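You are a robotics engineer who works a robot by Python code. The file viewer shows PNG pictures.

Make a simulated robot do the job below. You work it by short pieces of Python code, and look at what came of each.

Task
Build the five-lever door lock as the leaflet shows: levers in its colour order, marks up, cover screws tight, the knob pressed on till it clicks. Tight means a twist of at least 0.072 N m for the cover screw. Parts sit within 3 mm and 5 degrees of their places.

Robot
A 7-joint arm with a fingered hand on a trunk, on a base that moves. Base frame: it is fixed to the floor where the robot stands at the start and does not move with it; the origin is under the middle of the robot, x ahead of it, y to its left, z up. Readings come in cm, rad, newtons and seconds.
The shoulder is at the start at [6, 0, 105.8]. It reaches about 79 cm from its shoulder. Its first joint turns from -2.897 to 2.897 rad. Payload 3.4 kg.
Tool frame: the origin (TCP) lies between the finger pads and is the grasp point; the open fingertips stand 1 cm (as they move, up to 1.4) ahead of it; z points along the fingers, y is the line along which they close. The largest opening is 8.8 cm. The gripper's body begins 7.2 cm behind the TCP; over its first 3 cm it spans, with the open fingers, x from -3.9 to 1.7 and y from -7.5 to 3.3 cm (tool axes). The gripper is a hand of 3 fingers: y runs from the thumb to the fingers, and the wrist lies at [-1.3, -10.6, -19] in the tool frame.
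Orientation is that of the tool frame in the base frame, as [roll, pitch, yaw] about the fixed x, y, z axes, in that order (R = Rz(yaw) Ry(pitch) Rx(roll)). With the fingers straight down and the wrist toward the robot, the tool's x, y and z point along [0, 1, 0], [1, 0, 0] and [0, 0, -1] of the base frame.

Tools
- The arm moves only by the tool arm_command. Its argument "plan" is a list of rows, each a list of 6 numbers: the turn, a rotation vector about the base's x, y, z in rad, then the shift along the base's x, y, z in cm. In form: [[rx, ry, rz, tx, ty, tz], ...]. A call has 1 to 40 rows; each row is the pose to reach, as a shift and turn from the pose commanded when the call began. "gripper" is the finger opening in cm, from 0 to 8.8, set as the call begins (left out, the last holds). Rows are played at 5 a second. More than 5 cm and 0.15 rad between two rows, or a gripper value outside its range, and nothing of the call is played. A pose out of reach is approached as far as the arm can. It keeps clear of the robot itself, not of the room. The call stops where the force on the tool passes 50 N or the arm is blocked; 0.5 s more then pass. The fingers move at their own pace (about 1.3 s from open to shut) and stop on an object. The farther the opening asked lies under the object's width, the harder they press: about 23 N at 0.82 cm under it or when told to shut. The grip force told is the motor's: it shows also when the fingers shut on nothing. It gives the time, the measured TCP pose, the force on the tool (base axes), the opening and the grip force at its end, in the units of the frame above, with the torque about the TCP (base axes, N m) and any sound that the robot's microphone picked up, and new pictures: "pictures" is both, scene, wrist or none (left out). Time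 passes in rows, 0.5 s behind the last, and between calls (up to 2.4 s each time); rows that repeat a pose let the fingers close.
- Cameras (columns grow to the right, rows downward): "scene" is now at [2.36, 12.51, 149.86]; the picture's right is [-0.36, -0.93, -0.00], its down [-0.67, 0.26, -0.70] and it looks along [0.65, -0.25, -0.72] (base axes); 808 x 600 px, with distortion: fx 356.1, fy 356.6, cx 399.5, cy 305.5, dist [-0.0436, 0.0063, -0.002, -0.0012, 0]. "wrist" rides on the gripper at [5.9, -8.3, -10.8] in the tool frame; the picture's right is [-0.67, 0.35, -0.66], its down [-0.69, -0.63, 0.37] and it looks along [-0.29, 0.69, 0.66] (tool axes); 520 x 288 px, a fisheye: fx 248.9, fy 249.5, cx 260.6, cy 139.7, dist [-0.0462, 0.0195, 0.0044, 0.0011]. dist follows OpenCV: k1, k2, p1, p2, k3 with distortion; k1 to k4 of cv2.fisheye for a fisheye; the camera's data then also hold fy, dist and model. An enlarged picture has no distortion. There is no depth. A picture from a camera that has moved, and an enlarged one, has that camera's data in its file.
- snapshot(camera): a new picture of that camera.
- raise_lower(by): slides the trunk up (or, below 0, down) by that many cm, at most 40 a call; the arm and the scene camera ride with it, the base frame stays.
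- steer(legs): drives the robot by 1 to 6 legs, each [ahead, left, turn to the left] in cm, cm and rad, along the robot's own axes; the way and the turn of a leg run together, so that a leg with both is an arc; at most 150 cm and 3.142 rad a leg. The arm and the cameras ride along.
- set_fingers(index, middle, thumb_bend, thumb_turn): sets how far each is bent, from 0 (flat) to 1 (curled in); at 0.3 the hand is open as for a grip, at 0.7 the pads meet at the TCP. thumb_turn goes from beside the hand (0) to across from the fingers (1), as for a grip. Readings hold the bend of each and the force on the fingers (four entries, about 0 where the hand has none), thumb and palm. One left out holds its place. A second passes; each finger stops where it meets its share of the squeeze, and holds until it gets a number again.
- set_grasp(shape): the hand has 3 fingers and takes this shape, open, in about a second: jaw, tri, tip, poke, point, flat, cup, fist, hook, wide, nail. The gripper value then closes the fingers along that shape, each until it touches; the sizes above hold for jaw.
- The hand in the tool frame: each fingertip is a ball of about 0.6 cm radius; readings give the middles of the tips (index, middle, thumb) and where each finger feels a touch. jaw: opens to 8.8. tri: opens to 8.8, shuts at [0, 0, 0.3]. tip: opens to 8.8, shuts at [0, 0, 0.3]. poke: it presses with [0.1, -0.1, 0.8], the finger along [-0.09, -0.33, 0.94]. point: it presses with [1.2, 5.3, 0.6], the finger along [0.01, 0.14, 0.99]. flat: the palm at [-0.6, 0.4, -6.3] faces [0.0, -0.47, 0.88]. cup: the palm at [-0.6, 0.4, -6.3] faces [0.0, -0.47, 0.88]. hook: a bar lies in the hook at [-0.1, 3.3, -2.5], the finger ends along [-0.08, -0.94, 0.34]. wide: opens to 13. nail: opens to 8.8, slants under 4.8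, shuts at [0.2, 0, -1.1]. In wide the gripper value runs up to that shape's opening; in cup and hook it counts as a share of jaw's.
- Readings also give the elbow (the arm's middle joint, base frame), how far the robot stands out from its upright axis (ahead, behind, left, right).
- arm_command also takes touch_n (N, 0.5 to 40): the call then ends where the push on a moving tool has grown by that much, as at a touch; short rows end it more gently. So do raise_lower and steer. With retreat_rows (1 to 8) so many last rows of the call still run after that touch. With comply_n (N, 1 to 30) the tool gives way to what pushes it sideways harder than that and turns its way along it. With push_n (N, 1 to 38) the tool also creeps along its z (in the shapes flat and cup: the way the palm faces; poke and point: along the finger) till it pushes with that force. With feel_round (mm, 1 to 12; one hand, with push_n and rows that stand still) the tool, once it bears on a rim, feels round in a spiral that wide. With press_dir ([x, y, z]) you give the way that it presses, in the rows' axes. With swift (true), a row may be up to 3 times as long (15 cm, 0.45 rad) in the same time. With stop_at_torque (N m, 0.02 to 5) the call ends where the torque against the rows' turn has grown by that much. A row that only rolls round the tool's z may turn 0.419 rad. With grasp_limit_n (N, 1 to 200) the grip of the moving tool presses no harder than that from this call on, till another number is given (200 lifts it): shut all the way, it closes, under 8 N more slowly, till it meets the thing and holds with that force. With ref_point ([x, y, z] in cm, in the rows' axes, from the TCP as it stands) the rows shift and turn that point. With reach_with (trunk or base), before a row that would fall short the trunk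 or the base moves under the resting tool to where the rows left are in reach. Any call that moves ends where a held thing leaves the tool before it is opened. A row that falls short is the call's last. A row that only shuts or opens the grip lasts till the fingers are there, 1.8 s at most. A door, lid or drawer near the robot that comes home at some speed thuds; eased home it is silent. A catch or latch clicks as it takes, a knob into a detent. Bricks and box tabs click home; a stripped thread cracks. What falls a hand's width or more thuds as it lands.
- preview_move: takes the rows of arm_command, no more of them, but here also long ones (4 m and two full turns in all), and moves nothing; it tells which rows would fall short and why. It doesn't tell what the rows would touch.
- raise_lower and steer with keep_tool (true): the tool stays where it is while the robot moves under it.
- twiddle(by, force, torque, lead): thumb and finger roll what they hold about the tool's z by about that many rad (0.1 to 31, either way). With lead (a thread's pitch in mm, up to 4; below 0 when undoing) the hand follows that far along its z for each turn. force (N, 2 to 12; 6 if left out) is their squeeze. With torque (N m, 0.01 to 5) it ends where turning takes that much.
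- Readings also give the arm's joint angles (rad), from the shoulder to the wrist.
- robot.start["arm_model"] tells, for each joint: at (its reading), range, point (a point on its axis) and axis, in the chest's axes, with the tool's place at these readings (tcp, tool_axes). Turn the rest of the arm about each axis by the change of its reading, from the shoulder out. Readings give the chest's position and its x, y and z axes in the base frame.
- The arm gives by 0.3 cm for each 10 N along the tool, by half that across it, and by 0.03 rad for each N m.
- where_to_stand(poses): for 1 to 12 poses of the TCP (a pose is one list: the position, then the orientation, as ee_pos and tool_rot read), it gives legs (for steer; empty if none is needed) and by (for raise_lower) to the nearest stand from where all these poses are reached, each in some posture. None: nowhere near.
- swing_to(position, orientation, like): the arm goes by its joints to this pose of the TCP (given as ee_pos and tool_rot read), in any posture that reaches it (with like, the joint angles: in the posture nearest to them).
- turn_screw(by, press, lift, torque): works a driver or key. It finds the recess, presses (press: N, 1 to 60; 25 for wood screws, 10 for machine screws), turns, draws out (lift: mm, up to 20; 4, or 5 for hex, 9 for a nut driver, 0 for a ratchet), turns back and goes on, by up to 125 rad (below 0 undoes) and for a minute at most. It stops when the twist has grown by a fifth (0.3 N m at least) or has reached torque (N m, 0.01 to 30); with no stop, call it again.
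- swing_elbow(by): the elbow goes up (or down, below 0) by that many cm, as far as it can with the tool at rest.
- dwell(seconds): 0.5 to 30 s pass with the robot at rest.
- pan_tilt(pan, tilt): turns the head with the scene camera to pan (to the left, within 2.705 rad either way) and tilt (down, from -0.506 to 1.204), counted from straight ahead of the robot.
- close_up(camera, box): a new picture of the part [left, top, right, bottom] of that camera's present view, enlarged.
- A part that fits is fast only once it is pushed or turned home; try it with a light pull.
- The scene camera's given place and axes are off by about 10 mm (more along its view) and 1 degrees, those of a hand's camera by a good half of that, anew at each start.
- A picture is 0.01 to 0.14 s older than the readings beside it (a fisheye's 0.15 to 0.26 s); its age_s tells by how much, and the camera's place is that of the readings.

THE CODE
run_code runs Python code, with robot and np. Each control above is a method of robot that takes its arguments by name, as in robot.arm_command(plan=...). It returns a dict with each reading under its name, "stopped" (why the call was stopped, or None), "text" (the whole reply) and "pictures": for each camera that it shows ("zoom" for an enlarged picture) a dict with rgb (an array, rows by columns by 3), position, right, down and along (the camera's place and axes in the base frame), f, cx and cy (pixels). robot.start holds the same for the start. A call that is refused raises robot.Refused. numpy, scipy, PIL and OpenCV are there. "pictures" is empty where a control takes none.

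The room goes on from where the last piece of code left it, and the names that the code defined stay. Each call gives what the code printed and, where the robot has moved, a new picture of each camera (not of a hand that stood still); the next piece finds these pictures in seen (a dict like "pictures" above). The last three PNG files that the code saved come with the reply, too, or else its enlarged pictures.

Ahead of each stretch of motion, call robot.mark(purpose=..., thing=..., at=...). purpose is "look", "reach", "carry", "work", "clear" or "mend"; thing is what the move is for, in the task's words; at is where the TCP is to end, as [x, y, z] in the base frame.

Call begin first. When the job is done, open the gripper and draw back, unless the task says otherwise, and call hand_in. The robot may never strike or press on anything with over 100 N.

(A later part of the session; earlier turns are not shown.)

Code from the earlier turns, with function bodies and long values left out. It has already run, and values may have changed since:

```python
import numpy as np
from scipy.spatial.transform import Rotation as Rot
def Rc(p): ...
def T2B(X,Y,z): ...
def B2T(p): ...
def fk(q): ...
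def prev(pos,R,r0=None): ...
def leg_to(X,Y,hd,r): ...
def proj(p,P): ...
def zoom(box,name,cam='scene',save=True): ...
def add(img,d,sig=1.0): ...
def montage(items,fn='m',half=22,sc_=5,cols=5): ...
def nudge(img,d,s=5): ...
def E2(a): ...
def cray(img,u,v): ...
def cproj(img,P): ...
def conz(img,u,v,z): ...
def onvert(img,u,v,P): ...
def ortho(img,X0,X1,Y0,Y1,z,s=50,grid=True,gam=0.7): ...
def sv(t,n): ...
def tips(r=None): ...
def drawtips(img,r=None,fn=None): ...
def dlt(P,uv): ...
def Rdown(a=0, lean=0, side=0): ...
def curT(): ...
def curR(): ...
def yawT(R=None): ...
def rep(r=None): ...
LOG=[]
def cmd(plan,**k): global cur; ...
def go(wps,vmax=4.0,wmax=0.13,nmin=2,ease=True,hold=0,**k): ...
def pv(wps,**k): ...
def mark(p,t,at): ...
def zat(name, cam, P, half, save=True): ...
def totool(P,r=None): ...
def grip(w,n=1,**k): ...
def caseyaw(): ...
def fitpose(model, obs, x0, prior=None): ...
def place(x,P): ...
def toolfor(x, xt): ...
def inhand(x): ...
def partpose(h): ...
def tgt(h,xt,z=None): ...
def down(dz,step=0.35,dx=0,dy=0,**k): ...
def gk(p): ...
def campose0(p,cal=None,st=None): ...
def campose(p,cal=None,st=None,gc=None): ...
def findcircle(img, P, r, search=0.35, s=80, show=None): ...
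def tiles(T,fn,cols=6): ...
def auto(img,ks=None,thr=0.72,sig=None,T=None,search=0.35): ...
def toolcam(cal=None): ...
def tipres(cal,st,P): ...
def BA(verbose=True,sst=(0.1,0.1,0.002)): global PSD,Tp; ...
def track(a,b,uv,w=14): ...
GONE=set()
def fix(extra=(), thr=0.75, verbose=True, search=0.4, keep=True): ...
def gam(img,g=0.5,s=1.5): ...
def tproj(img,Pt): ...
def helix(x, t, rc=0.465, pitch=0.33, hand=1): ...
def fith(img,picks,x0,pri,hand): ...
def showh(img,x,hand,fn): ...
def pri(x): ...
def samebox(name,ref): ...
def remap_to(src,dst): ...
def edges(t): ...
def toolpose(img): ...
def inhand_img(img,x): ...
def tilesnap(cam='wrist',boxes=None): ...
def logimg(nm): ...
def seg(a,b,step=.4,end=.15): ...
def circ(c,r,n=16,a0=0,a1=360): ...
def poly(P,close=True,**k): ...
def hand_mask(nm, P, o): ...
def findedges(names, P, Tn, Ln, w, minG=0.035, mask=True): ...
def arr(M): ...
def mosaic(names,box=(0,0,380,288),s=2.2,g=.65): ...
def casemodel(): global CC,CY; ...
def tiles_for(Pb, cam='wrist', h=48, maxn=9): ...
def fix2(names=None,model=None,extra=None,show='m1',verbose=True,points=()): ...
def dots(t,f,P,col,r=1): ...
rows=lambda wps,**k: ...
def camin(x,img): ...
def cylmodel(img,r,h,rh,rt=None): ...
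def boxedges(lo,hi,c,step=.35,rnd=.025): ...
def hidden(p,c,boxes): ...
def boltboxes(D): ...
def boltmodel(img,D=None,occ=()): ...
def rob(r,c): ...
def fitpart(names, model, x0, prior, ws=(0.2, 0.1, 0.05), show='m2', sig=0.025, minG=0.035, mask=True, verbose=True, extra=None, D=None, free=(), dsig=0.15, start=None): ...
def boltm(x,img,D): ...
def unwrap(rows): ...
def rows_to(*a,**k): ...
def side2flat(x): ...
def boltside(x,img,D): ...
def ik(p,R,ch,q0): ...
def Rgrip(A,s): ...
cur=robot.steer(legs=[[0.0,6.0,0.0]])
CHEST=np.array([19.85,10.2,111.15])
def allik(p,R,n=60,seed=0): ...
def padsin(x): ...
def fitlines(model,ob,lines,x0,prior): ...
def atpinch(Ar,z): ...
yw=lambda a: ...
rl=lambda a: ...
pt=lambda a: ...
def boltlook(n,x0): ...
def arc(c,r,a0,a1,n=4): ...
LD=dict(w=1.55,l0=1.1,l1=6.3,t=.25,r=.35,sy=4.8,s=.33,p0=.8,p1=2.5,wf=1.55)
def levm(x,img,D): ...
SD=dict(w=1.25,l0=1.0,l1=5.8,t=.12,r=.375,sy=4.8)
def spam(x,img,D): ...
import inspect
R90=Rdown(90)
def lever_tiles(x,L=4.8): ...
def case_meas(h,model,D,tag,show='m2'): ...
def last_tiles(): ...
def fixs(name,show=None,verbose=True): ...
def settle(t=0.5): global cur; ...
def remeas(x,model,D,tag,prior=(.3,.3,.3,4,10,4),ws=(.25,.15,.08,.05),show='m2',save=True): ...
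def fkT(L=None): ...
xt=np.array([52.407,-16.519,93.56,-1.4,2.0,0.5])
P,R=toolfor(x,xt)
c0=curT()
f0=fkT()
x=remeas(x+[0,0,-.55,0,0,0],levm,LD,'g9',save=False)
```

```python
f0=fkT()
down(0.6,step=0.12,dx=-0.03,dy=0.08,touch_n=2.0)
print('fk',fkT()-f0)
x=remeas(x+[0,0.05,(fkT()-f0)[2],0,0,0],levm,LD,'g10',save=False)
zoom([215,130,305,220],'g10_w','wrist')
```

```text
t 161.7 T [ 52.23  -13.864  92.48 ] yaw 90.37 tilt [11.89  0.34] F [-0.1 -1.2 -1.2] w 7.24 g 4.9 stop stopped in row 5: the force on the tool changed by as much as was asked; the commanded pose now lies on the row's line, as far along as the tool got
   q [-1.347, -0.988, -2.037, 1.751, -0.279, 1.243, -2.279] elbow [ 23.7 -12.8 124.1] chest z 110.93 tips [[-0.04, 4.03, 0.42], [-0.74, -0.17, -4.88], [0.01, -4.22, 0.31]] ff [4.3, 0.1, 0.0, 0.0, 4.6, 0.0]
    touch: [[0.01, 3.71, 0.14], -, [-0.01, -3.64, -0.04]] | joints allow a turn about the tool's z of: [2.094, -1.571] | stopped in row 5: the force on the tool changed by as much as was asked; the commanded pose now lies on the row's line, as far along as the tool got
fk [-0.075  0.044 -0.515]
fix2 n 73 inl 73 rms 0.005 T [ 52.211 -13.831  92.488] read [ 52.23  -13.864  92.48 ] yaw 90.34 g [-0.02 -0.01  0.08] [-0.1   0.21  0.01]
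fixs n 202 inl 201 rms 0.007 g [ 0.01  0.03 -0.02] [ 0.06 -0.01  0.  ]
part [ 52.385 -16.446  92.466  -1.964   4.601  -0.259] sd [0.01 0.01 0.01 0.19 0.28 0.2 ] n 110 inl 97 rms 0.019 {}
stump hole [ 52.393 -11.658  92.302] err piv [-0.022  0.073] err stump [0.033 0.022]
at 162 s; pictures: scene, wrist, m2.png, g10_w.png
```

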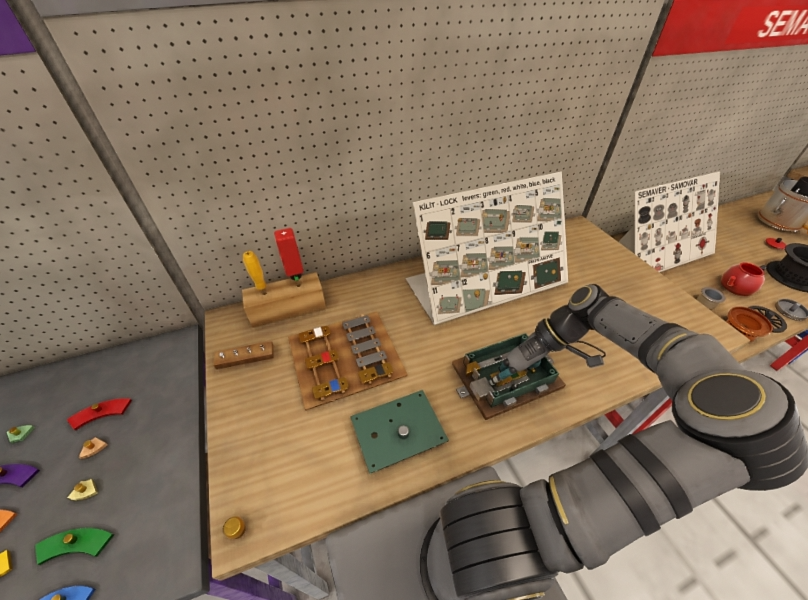

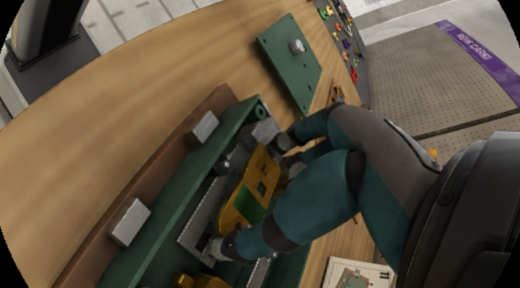

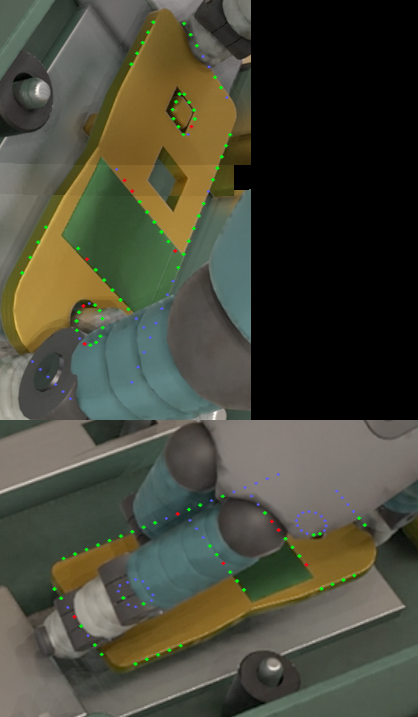

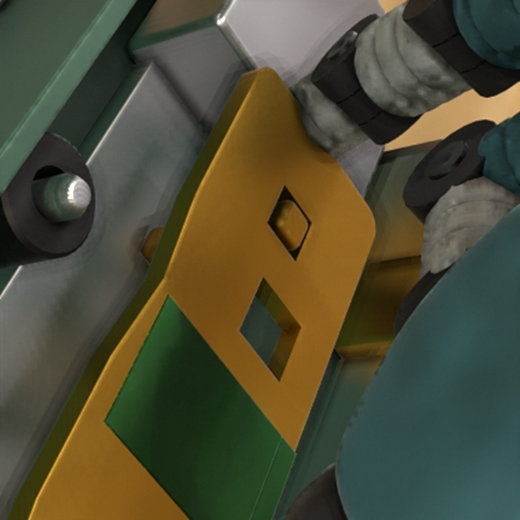

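```python
mark('clear','green lever',curT())
grip(8.5,n=2)
zoom([450,325,570,420],'g11_c');fixs('g11_c')
zoom([190,130,310,288],'g11_w','wrist')
```

```text
t 163.9 T [ 52.183 -13.886  92.46 ] yaw 90.37 tilt [12.    0.28] F [-0.1 -0.  -0.5] w 8.15 g 0.3 stop None
   q [-1.346, -0.986, -2.037, 1.752, -0.281, 1.241, -2.279] elbow [ 23.8 -12.7 124.2] chest z 110.93 tips [[0.04, 4.74, 0.21], [-0.67, -0.27, -4.01], [0.0, -4.86, 0.22]] ff [0.1, 0.0, 0.1, 0.0, 0.1, 0.0]
    mean force: [0.04, -0.07, -0.19] | joints allow a turn about the tool's z of: [2.094, -1.571]
fixs n 202 inl 200 rms 0.007 g [ 0.01  0.03 -0.02] [ 0.06 -0.01  0.  ]
at 164 s; pictures: scene, wrist, g11_c.png, g11_w.png
```

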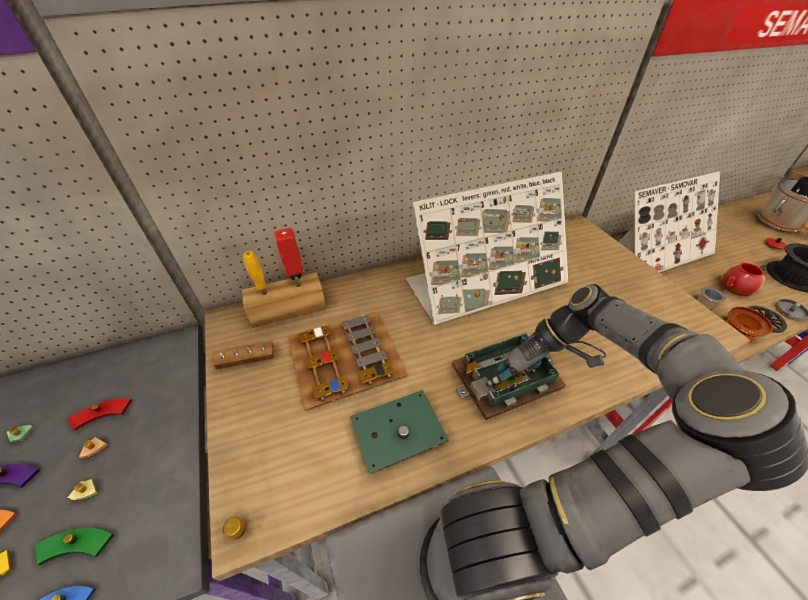

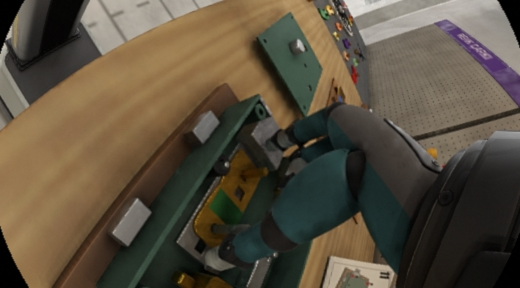

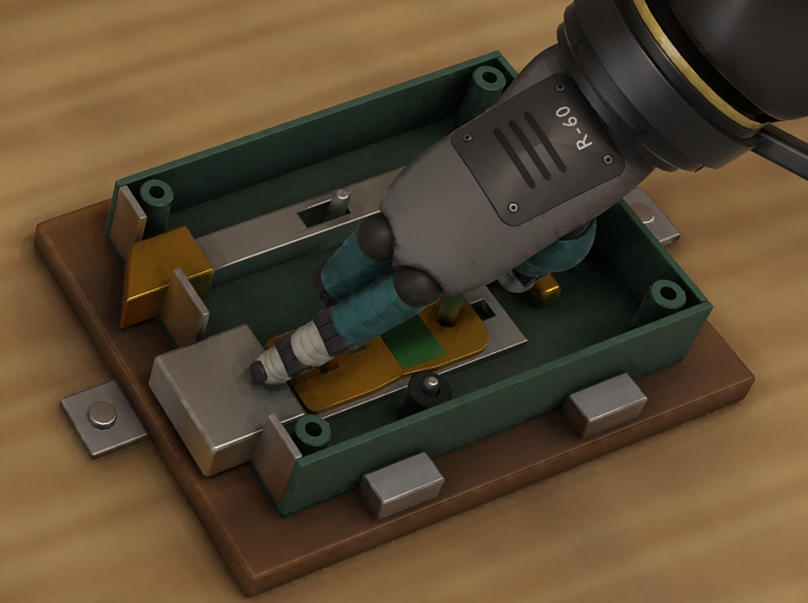

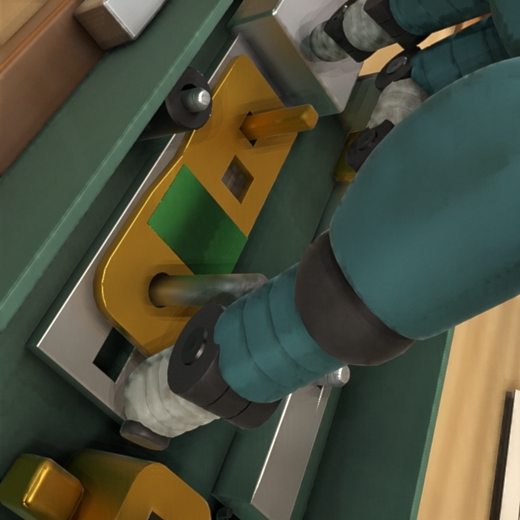

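```python
xg=remeas(np.array([52.407,-16.519,90.22,0,0,0.3]),levm,LD,'g12',prior=(.1,.1,.2,2,2,2),ws=(.15,.08,.05),save=False)
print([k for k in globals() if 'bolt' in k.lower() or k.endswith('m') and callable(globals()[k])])
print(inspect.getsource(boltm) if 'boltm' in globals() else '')
```

```text
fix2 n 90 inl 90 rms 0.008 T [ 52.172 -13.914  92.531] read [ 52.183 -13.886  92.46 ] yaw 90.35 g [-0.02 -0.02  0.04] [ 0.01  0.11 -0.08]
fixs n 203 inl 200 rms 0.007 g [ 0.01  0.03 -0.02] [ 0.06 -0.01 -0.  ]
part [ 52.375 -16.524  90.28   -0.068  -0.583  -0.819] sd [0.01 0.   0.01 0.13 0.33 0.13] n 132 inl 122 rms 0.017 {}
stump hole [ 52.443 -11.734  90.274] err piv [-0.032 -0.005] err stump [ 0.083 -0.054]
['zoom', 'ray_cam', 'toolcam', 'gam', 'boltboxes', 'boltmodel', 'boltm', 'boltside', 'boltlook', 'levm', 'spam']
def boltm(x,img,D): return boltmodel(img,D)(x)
at 164 s; pictures: m2.png
```

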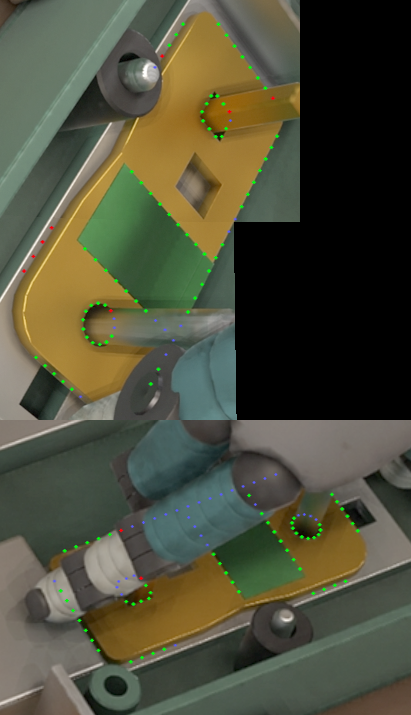

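```python
p=zat('st1','wrist',(52.38,-11.7,91.7),24,save=False)
def stm(x,img,D):
    c=camin(x,img);s=D['s'];M=[]
    # the two silhouette edges and the near edge of the square post; origin at its top
    C=[(a*s,b*s) for a in(1,-1) for b in(1,-1)];ang=[np.arctan2(*(np.array(q)-c[:2])[::-1])-np.arctan2(-c[1],-c[0]) for q in C];ang=[(a+np.pi)%(2*np.pi)-np.pi for a in ang]
    for j in(int(np.argmin(ang)),int(np.argmax(ang))): M+=seg((*C[j],-.25),(*C[j],-D['len']),step=.12)
    M+=poly([(s-D['c'],-s+D['c'],0),(s-D['c'],s-D['c'],0),(-s+D['c'],s-D['c'],0),(-s+D['c'],-s+D['c'],0)],step=.1,end=.08)
    return M
STD=dict(s=.235,c=.04,len=1.6)
xs_=fitpart(['st1'],stm,[52.38,-11.72,92.62,0,0,0],[.15,.15,.01,.1,.1,.5],D=STD,ws=(.12,.08,.04),mask=False)
sv(p['rgb'],'st1')
```

```text
part [ 52.374 -11.772  92.619  -0.      0.001  -0.048] sd [0.01 0.02 0.01 0.1  0.1  0.5 ] n 28 inl 28 rms 0.014 {}
at 164 s; pictures: m2.png, st1.png
```

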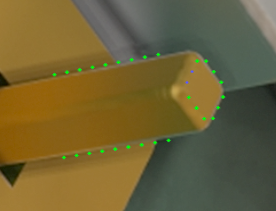

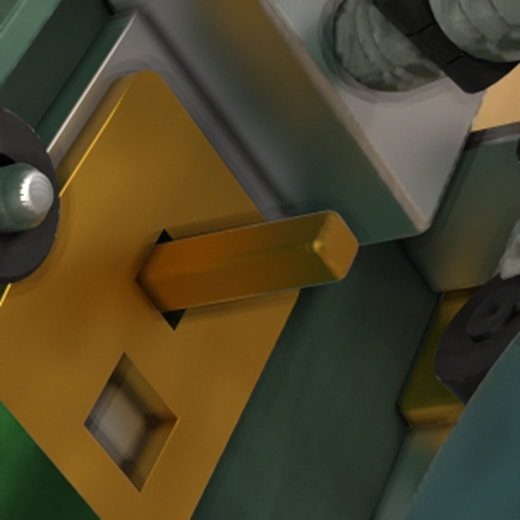

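```python
PIV=np.array([52.407,-16.519]);STU=np.array([52.385,-11.755])
def remeas(x,model,D,tag,prior=(.3,.3,.3,4,10,4),ws=(.25,.15,.08,.05),show='m2',save=False):
    pts=np.array([T2B(*place(x,np.array(p))) for p in [(a,b,.2) for a in(-1.6,0,1.6) for b in np.arange(-1.1,6.4,.6)]])
    nm=fix2(extra=pts,show=None)
    zoom([450,325,570,420],tag+'_c',save=save);fixs(tag+'_c')
    x=fitpart(nm+[tag+'_c'],model,x,list(prior),D=D,ws=ws,show=show)
    s=place(x,np.array([0,D['sy'],0]))
    print('stump hole',s.round(3),'err piv',(x[:2]-PIV).round(3),'err stump',(s[:2]-STU).round(3),'fk',fkT())
    return x
def to_rack(thing,P,w=8.5,R=None):
    R=R90 if R is None else R
    c=curT();P=np.array(P,float)
    mark('reach',thing,P)
    go([(c+[0,0,2.2],None),(c+[1.0,2.0,4.2],None),(P+[-2,-3,5.2],R),(P+[0,0,2.4],R),(P+[0,0,0.12],R)],vmax=3.5,hold=1,gripper=w)
    fix();print('fk',fkT(),'tips',B2T(tips()[0]),B2T(tips()[2]))
to_rack('spacer',(69.205,8.565+2.38+0.06,89.6))
zat('s1_s','scene',(69.2,11,89.5),30)
zoom([170,120,310,288],'s1_w','wrist')
```

```text
t 167.4 T [69.284 11.136 89.69 ] yaw 90.20 tilt [0.4  0.26] F [-0.4 -0.7  0.4] w 8.15 g 0.0 stop None
   q [-2.238, -1.091, -2.133, 1.559, -0.26, 0.969, -1.613] elbow [ 42.8  -6.9 121.8] chest z 111.06 tips [[0.04, 4.74, 0.21], [-0.67, -0.27, -4.01], [0.0, -4.86, 0.22]] ff [0.0, 0.1, 0.0, 0.1, 0.0, 0.0]
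    joints allow a turn about the tool's z of: [1.222, -1.92]
fix [('cBR', 0.6), ('cBL', 0.8), ('ckey', 0.3), ('cpiv', 0.3), ('Bp', 1.1), ('Kp', 1.1), ('S1r', 0.3), ('S2r', 0.8), ('S3r', 1.0)] T [69.278 11.149 89.708] read [69.284 11.136 89.69 ] yaw 90.12 sd [0.02 0.01 0.01]
fk [69.194 11.173 89.697] tips [69.229 15.89  89.519] [69.289  6.29  89.467]
at 167 s; pictures: scene, wrist, s1_s.png, s1_w.png
```

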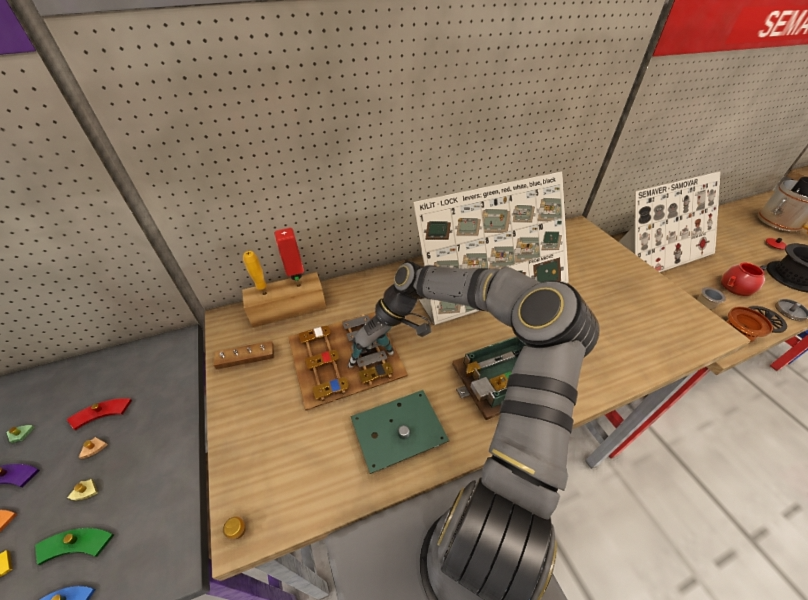

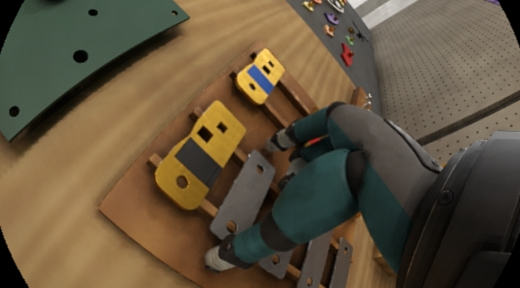

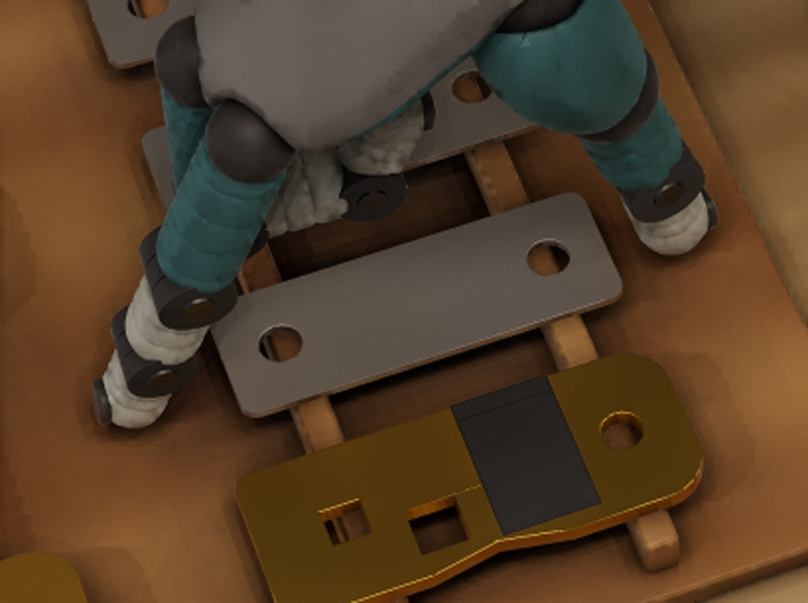

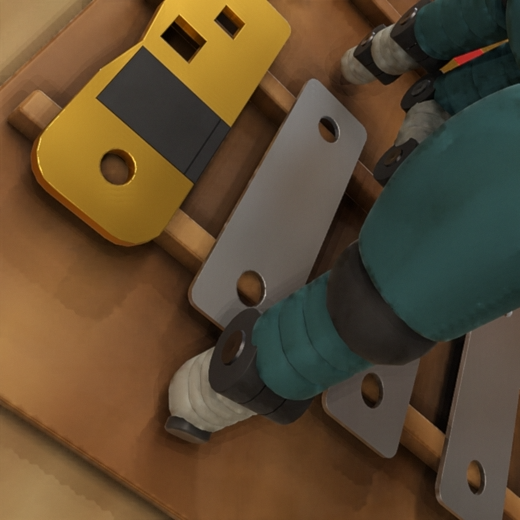

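```python
def rack_meas(x0,model,D,tag,prior=(.2,.3,.1,1.5,3,2)):
    fix(verbose=False)
    nm=lever_tiles(x0);zat(tag+'_s','scene',place(x0,np.array([0,2.4,0])),30)
    x=fitpart(nm+[tag+'_s'],model,x0,list(prior),D=D,ws=(.25,.15,.08,.05))
    h=inhand(x);print('T',curT(),'inhand',h[0],Rot.from_matrix(h[1]).as_euler('xyz',degrees=True));return x,h
def close_at(P,w=5.5,lim=5):
    d=T2B(*(np.array(P)-curT()));row=[0,0,0]+[float(v) for v in d]
    cmd([row]*6,gripper=w,grasp_limit_n=lim)
close_at((69.205,10.95,89.57))
GONE.update(['S1l','S1r'])
x,h=rack_meas(np.array([69.205,8.565,89.3,0,0,0]),spam,SD,'s2')
```

```text
t 168.8 T [69.322 11.063 89.4  ] yaw 90.20 tilt [0.4  0.26] F [-0.7  0.4  0.8] w 6.79 g 4.7 stop None
   q [-2.232, -1.093, -2.135, 1.56, -0.262, 0.967, -1.616] elbow [ 43.1  -7.  121.5] chest z 111.06 tips [[-0.01, 3.75, 0.37], [-0.65, -0.3, -4.67], [0.05, -3.81, 0.29]] ff [3.5, 0.0, 0.0, 0.0, 3.5, 0.0]
    mean force: [0.0, 0.04, 0.18] | touch: [[0.1, 3.53, 0.14], -, [-0.01, -3.27, 0.14]] | joints allow a turn about the tool's z of: [1.222, -1.92]
part [69.193  8.646 89.337 -0.314  0.013  0.345] sd [0.01 0.   0.02 0.21 0.28 0.16] n 147 inl 145 rms 0.010 {}
T [69.179 10.931 89.527] inhand [-0.009 -2.285  0.182] [179.495  -0.237 179.773]
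at 169 s; pictures: scene, wrist, s2_s.png, m2.png
```

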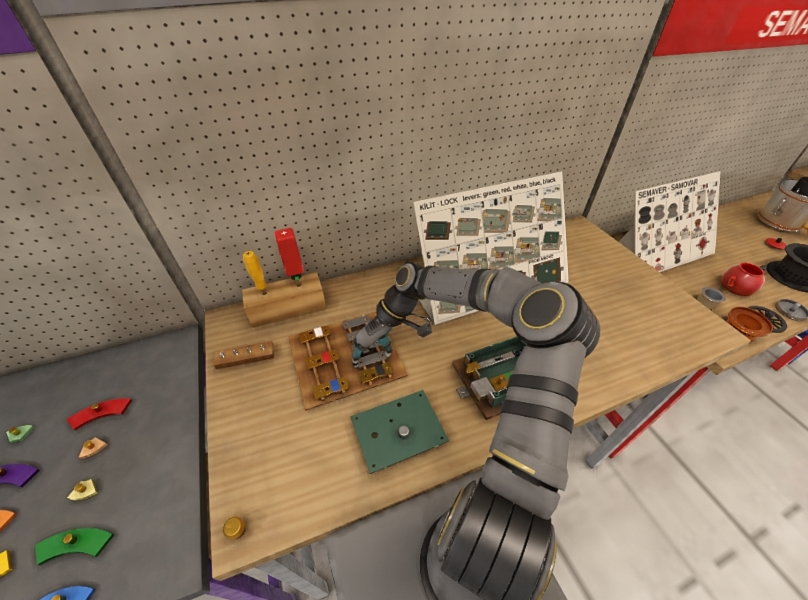

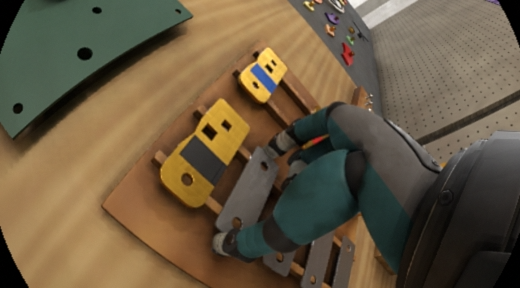

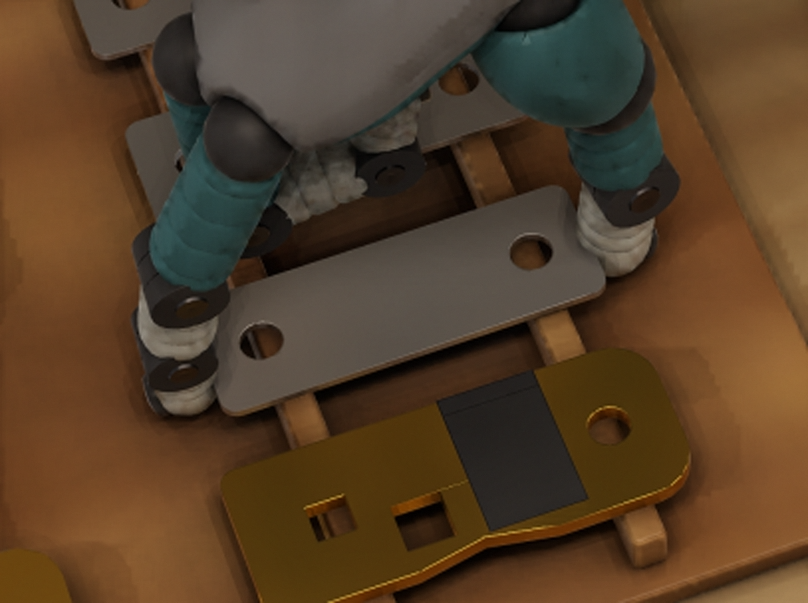

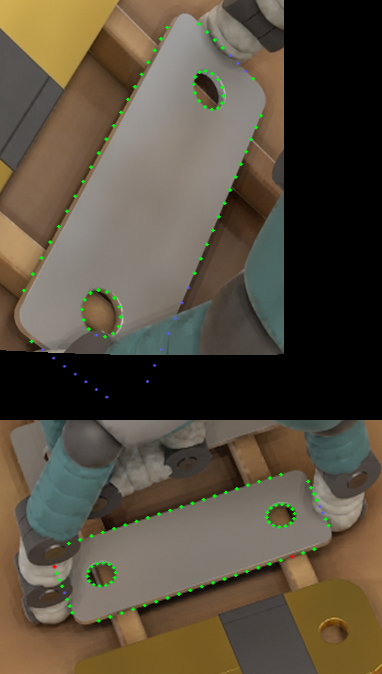

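```python
def yawt(): return float(np.degrees(np.arctan2(-(STU[0]-PIV[0]),STU[1]-PIV[1])))
def XTf(D,z):
    # part pose with both holes shared evenly between pin and stump
    e=(np.linalg.norm(STU-PIV)-D['sy'])/2
    return np.array([PIV[0],PIV[1]+e,z,0,0,yawt()])
def to_case(thing,h,model,D,tag,z=93.75):
    xt=XTf(D,z);P,R=tgt(h,xt);c=curT()
    mark('carry',thing,tgt(h,xt,92.3)[0])
    v=(P-c);v[2]=0;v/=np.linalg.norm(v)
    go([(c+[0,0,2.2],None),(c+6*v+[0,0,6.3],None),(P-4.0*v+[0,0,3.2],R),(P+[0,0,1.2],R),(P,R)],vmax=3.5,hold=2)
    return remeas(partpose(h),model,D,tag)
x=to_case('spacer',h,spam,SD,'s3')
```

```text
t 171.9 T [ 52.246 -14.313  94.05 ] yaw 89.97 tilt [0.11 0.32] F [ 0.8 -0.2 -0.4] w 6.78 g 5.0 stop None
   q [-1.51, -0.965, -2.096, 1.604, -0.295, 1.417, -2.112] elbow [ 27.5 -12.5 124.6] chest z 111.13 tips [[-0.01, 3.75, 0.37], [-0.68, -0.31, -4.71], [0.05, -3.81, 0.29]] ff [3.5, 0.0, 0.1, 0.0, 3.4, 0.0]
    mean force: [-0.02, -0.24, -1.0] | touch: [[0.11, 3.52, 0.2], -, [0.0, -3.33, 0.15]] | joints allow a turn about the tool's z of: [2.269, -1.571]
fix2 n 95 inl 93 rms 0.016 T [ 52.428 -14.316  94.096] read [ 52.246 -14.313  94.05 ] yaw 89.96 g [ 0.   -0.    0.03] [ 0.02  0.24 -0.12]
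fixs n 179 inl 176 rms 0.008 g [-0.    0.02 -0.01] [ 0.03 -0.01 -0.01]
part [ 52.401 -16.639  94.011  -1.264   2.774  -0.244] sd [0.01 0.01 0.01 0.16 0.34 0.13] n 133 inl 127 rms 0.015 {}
stump hole [ 52.416 -11.865  93.906] err piv [-0.006 -0.12 ] err stump [ 0.031 -0.11 ] fk [ 52.37  -14.33   94.177]
at 172 s; pictures: scene, wrist, m2.png
```

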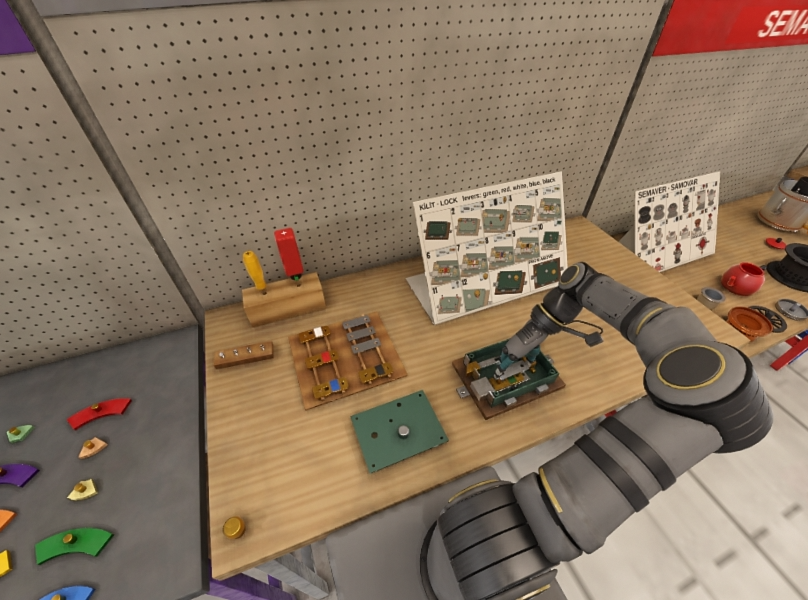

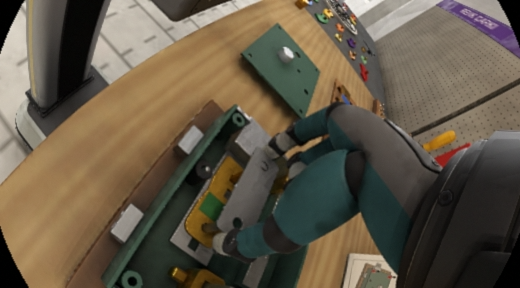

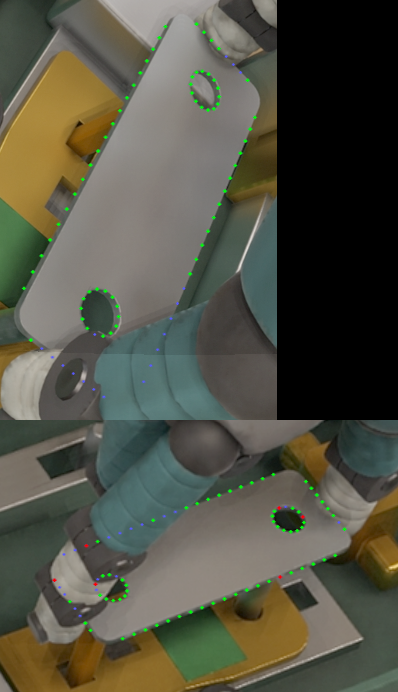

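```python
def nudge(x,z,model,D,tag,step=0.14,touch=None,rot=True,hold=1,wp=.5,meas=True):
    # bring the held plate's holes over pin and stump (first rows), sinking its pivot hole to height z
    s=place(x,np.array([0,D['sy'],0]));ep=x[:2]-PIV;es=s[:2]-STU
    dyaw=(es[0]-ep[0])/D['sy'] if rot else 0.
    if abs(dyaw)<0.004: dyaw=0.
    mid=(x[:3]+s)/2;d=-(ep*wp+es*(1-wp)) if dyaw==0 else -np.array([(ep[0]+es[0])/2,ep[1]*wp+es[1]*(1-wp)])
    c=curT();d=d+(E2(dyaw)@(c-mid)-(c-mid))[:2];dz=z-x[2];n=max(2,int(np.ceil(abs(dz)/step)));db=T2B(d[0],d[1],0)
    plan=[[0.,0.,float(dyaw*min(1,(i+1)/2)),float(db[0]*min(1,(i+1)/2)),float(db[1]*min(1,(i+1)/2)),float(dz*(i+1)/n)] for i in range(n)];plan+=[plan[-1]]*hold
    f0=fkT();cmd(plan,**({'touch_n':touch} if touch else {}));df=fkT()-f0;print('asked',np.r_[d,dz].round(3),'dyaw %.2f'%np.degrees(dyaw),'fk',df)
    if cur['stopped']: settle()
    df=fkT()-f0;x1=x+np.r_[df,0,0,np.degrees(dyaw)]
    return remeas(x1,model,D,tag) if meas else x1
x=nudge(x,93.56,spam,SD,'s4')
```

```text
t 173.2 T [ 52.314 -14.297  93.51 ] yaw 90.37 tilt [-0.06  0.21] F [-0.9  0.2 -0.1] w 6.78 g 4.9 stop None
   q [-1.522, -0.967, -2.115, 1.609, -0.293, 1.403, -2.128] elbow [ 27.6 -12.2 124.6] chest z 111.18 tips [[-0.01, 3.75, 0.37], [-0.68, -0.31, -4.71], [0.05, -3.81, 0.29]] ff [3.4, 0.0, 0.0, 0.0, 3.5, 0.0]
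    touch: [[0.09, 3.54, 0.15], -, [0.01, -3.28, 0.08]] | joints allow a turn about the tool's z of: [6.283, -1.571]
asked [-0.012  0.116 -0.451] dyaw 0.45 fk [ 0.023  0.141 -0.628]
fix2 n 99 inl 99 rms 0.012 T [ 52.399 -14.224  93.674] read [ 52.314 -14.297  93.51 ] yaw 90.44 g [-0.    0.01 -0.07] [-0.09  0.05  0.14]
fixs n 191 inl 182 rms 0.009 g [ 0.02  0.02 -0.  ] [ 0.04 -0.03  0.01]
part [ 52.42  -16.518  93.518  -0.734   2.394   0.43 ] sd [0.01 0.01 0.01 0.19 0.4  0.15] n 127 inl 113 rms 0.020 {}
stump hole [ 52.382 -11.744  93.457] err piv [0.013 0.001] err stump [-0.003  0.011] fk [ 52.393 -14.189  93.549]
at 173 s; pictures: scene, wrist, m2.png
```

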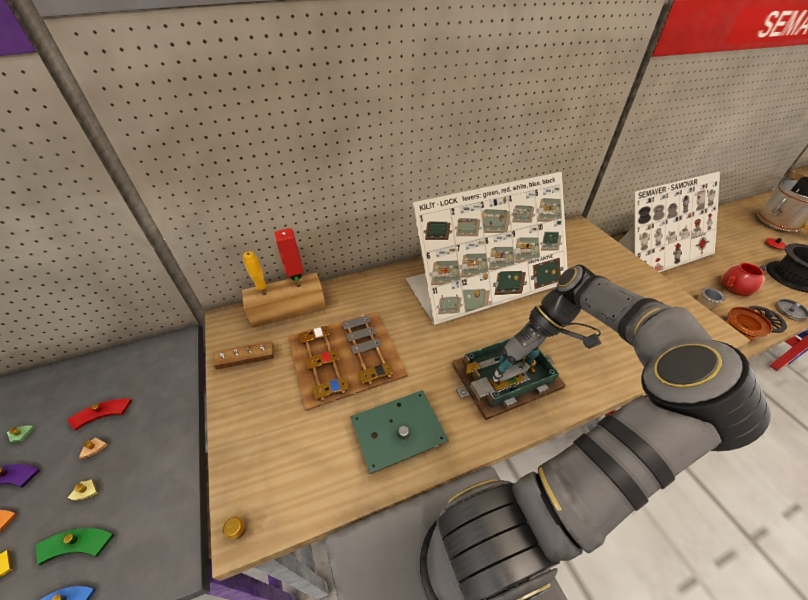

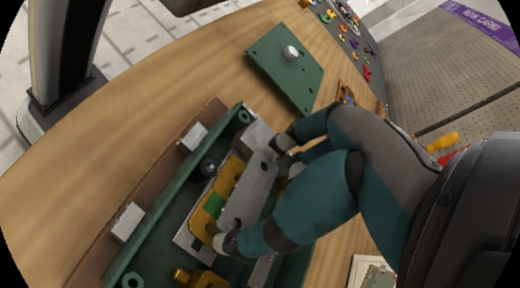

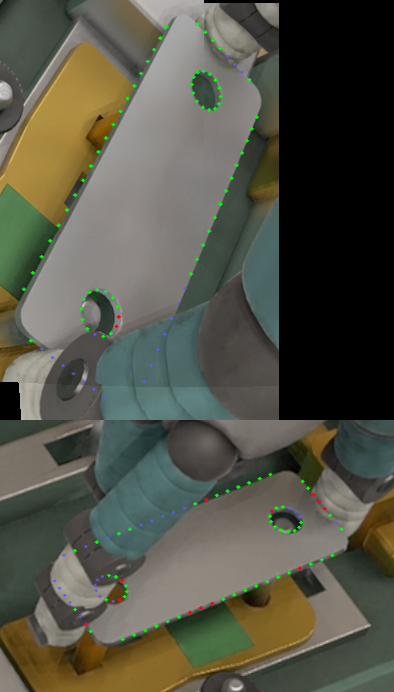

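```python
x=nudge(x,92.8,spam,SD,'s5',touch=2.0,hold=2)
```

```text
t 174.9 T [ 52.218 -14.114  92.78 ] yaw 90.37 tilt [-0.06  0.21] F [-0.1  0.1 -0.7] w 6.78 g 4.9 stop None
   q [-1.524, -0.981, -2.124, 1.613, -0.305, 1.389, -2.129] elbow [ 27.6 -12.4 124.2] chest z 111.18 tips [[-0.01, 3.75, 0.37], [-0.68, -0.31, -4.71], [0.05, -3.81, 0.29]] ff [3.6, 0.0, 0.0, 0.0, 3.6, 0.0]
    mean force: [0.02, -0.38, -0.22] | touch: [[0.07, 3.54, 0.15], -, [-0.03, -3.3, 0.08]] | joints allow a turn about the tool's z of: [6.283, -1.571]
asked [-0.005 -0.006 -0.718] dyaw 0.00 fk [-0.115 -0.012 -0.769]
fix2 n 99 inl 99 rms 0.011 T [ 52.326 -14.239  92.881] read [ 52.218 -14.114  92.78 ] yaw 90.39 g [ 0.01  0.04 -0.1 ] [-0.04  0.01 -0.  ]
fixs n 196 inl 184 rms 0.008 g [0.01 0.02 0.01] [ 0.02 -0.02  0.01]
part [ 52.349 -16.504  92.726  -1.189   2.077   0.193] sd [0.01 0.01 0.01 0.18 0.38 0.14] n 127 inl 120 rms 0.018 {}
stump hole [ 52.33  -11.73   92.627] err piv [-0.058  0.015] err stump [-0.055  0.025] fk [ 52.278 -14.202  92.781]
at 175 s; pictures: scene, wrist, m2.png
```

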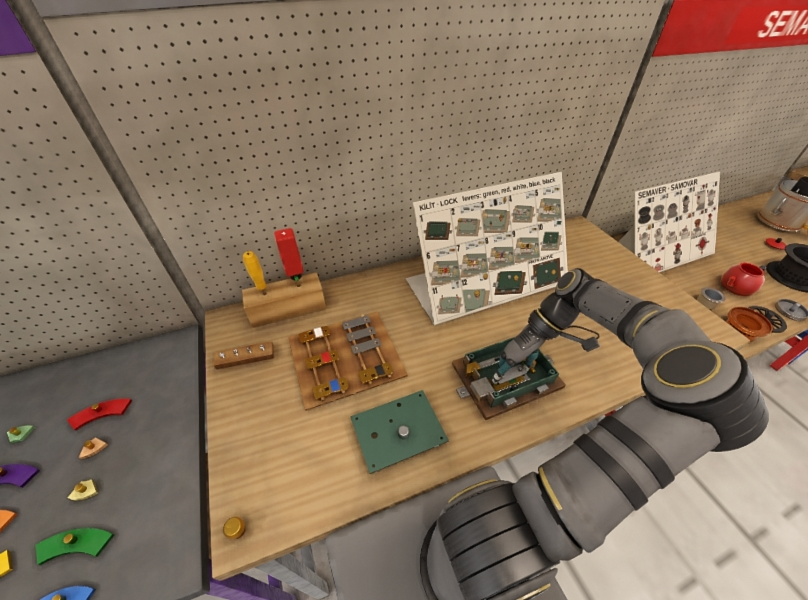

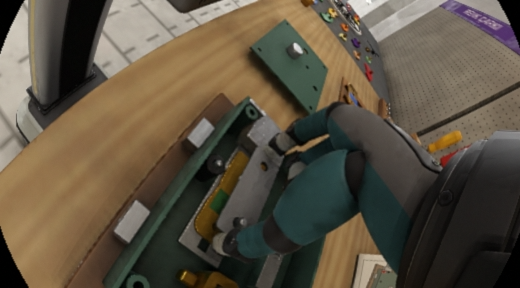

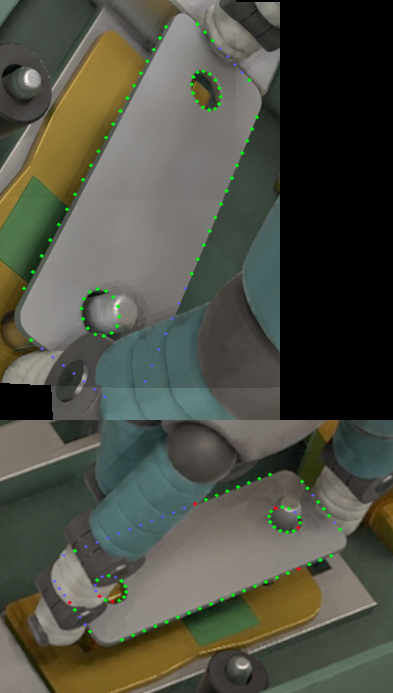

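```python
x=nudge(x,92.28,spam,SD,'s6',step=.09,touch=1.8,hold=2)
zoom([225,135,305,215],'s6_w','wrist')
```

```text
t 176.5 T [ 52.315 -14.214  92.22 ] yaw 90.37 tilt [-0.06  0.21] F [-0.  -0.4 -0.4] w 6.78 g 4.4 stop None
   q [-1.529, -0.991, -2.129, 1.609, -0.312, 1.384, -2.131] elbow [ 27.5 -12.6 123.9] chest z 111.18 tips [[-0.01, 3.75, 0.37], [-0.68, -0.31, -4.71], [0.05, -3.81, 0.29]] ff [3.5, 0.0, 0.1, 0.0, 3.6, 0.0]
    mean force: [-0.43, -0.12, -0.18] | touch: [[0.07, 3.55, 0.18], -, [-0.02, -3.31, 0.1]] | joints allow a turn about the tool's z of: [6.283, -1.571]
asked [ 0.056 -0.02  -0.446] dyaw 0.00 fk [ 0.061 -0.054 -0.392]
fix2 n 98 inl 98 rms 0.011 T [ 52.338 -14.27   92.418] read [ 52.315 -14.214  92.22 ] yaw 90.40 g [ 0.01  0.05 -0.06] [-0.02  0.08  0.06]
fixs n 188 inl 185 rms 0.009 g [0.01 0.03 0.  ] [ 0.04 -0.03  0.01]
part [ 52.381 -16.574  92.283  -0.883   3.223   0.499] sd [0.01 0.01 0.01 0.18 0.35 0.14] n 125 inl 116 rms 0.017 {}
stump hole [ 52.335 -11.8    92.21 ] err piv [-0.026 -0.055] err stump [-0.05  -0.045] fk [ 52.339 -14.255  92.389]
at 177 s; pictures: scene, wrist, m2.png, s6_w.png
```

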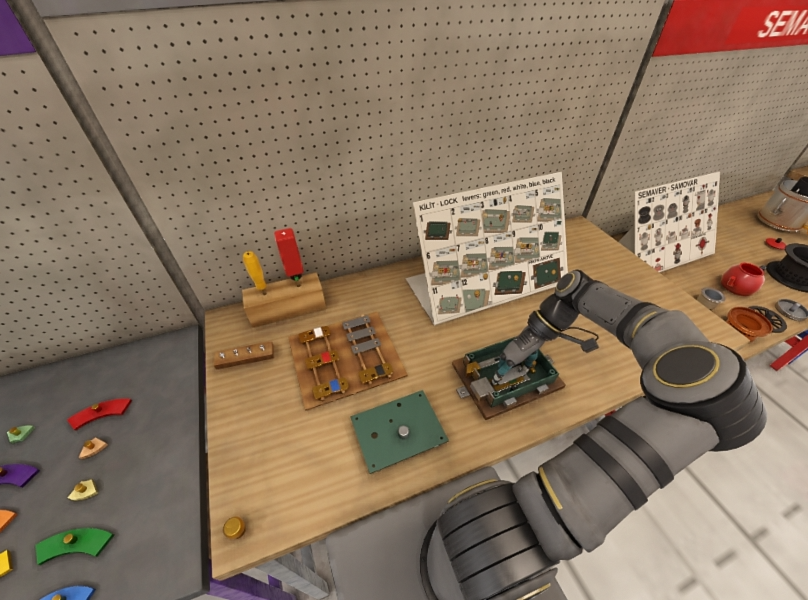

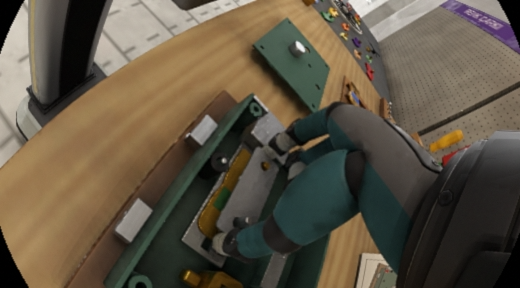

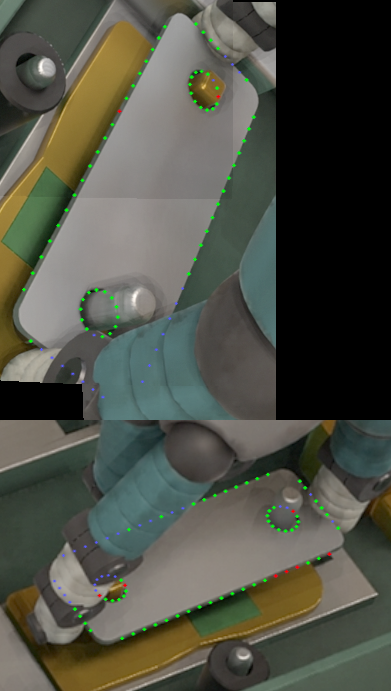

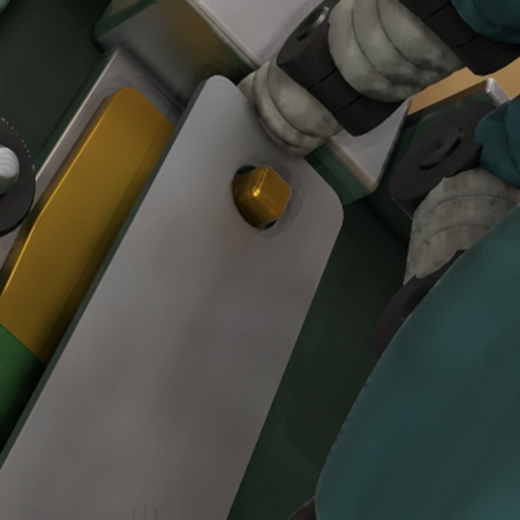

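```python
def release(thing,w,z,model,D,tag):
    mark('clear',thing,curT())
    grip(w,n=2)
    x=remeas(XTf(D,z),model,D,tag,prior=(.1,.1,.3,3,3,2),ws=(.2,.1,.05),save=True)
    return x
xs1=release('spacer',7.6,90.5,spam,SD,'s7')
zoom([190,130,310,288],'s7_w','wrist')
```

```text
t 177.9 T [ 52.322 -14.243  92.23 ] yaw 90.37 tilt [-0.06  0.21] F [-0.3 -1.2  0. ] w 7.46 g 0.0 stop None
   q [-1.529, -0.991, -2.129, 1.609, -0.312, 1.384, -2.131] elbow [ 27.5 -12.6 123.9] chest z 111.18 tips [[0.01, 4.22, 0.44], [-0.64, -0.29, -4.24], [0.02, -4.41, 0.3]] ff [1.0, 0.0, 0.0, 0.1, 0.1, 0.1]
    mean force: [-0.39, -0.53, 0.22] | touch: [[0.31, 4.74, 0.81], -, -] | joints allow a turn about the tool's z of: [6.283, -1.571]
fix2 n 94 inl 94 rms 0.011 T [ 52.339 -14.31   92.427] read [ 52.322 -14.243  92.23 ] yaw 90.38 g [ 0.01  0.03 -0.09] [-0.03  0.08  0.05]
fixs n 186 inl 181 rms 0.007 g [ 0.02  0.03 -0.  ] [ 0.05 -0.02  0.02]
part [ 52.414 -16.538  90.547  -0.104   3.679   1.418] sd [0.01 0.01 0.01 0.18 0.32 0.13] n 145 inl 129 rms 0.015 {}
stump hole [ 52.296 -11.764  90.539] err piv [ 0.007 -0.019] err stump [-0.089 -0.009] fk [ 52.339 -14.255  92.389]
at 178 s; pictures: scene, wrist, s7_c.png, m2.png, s7_w.png
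```

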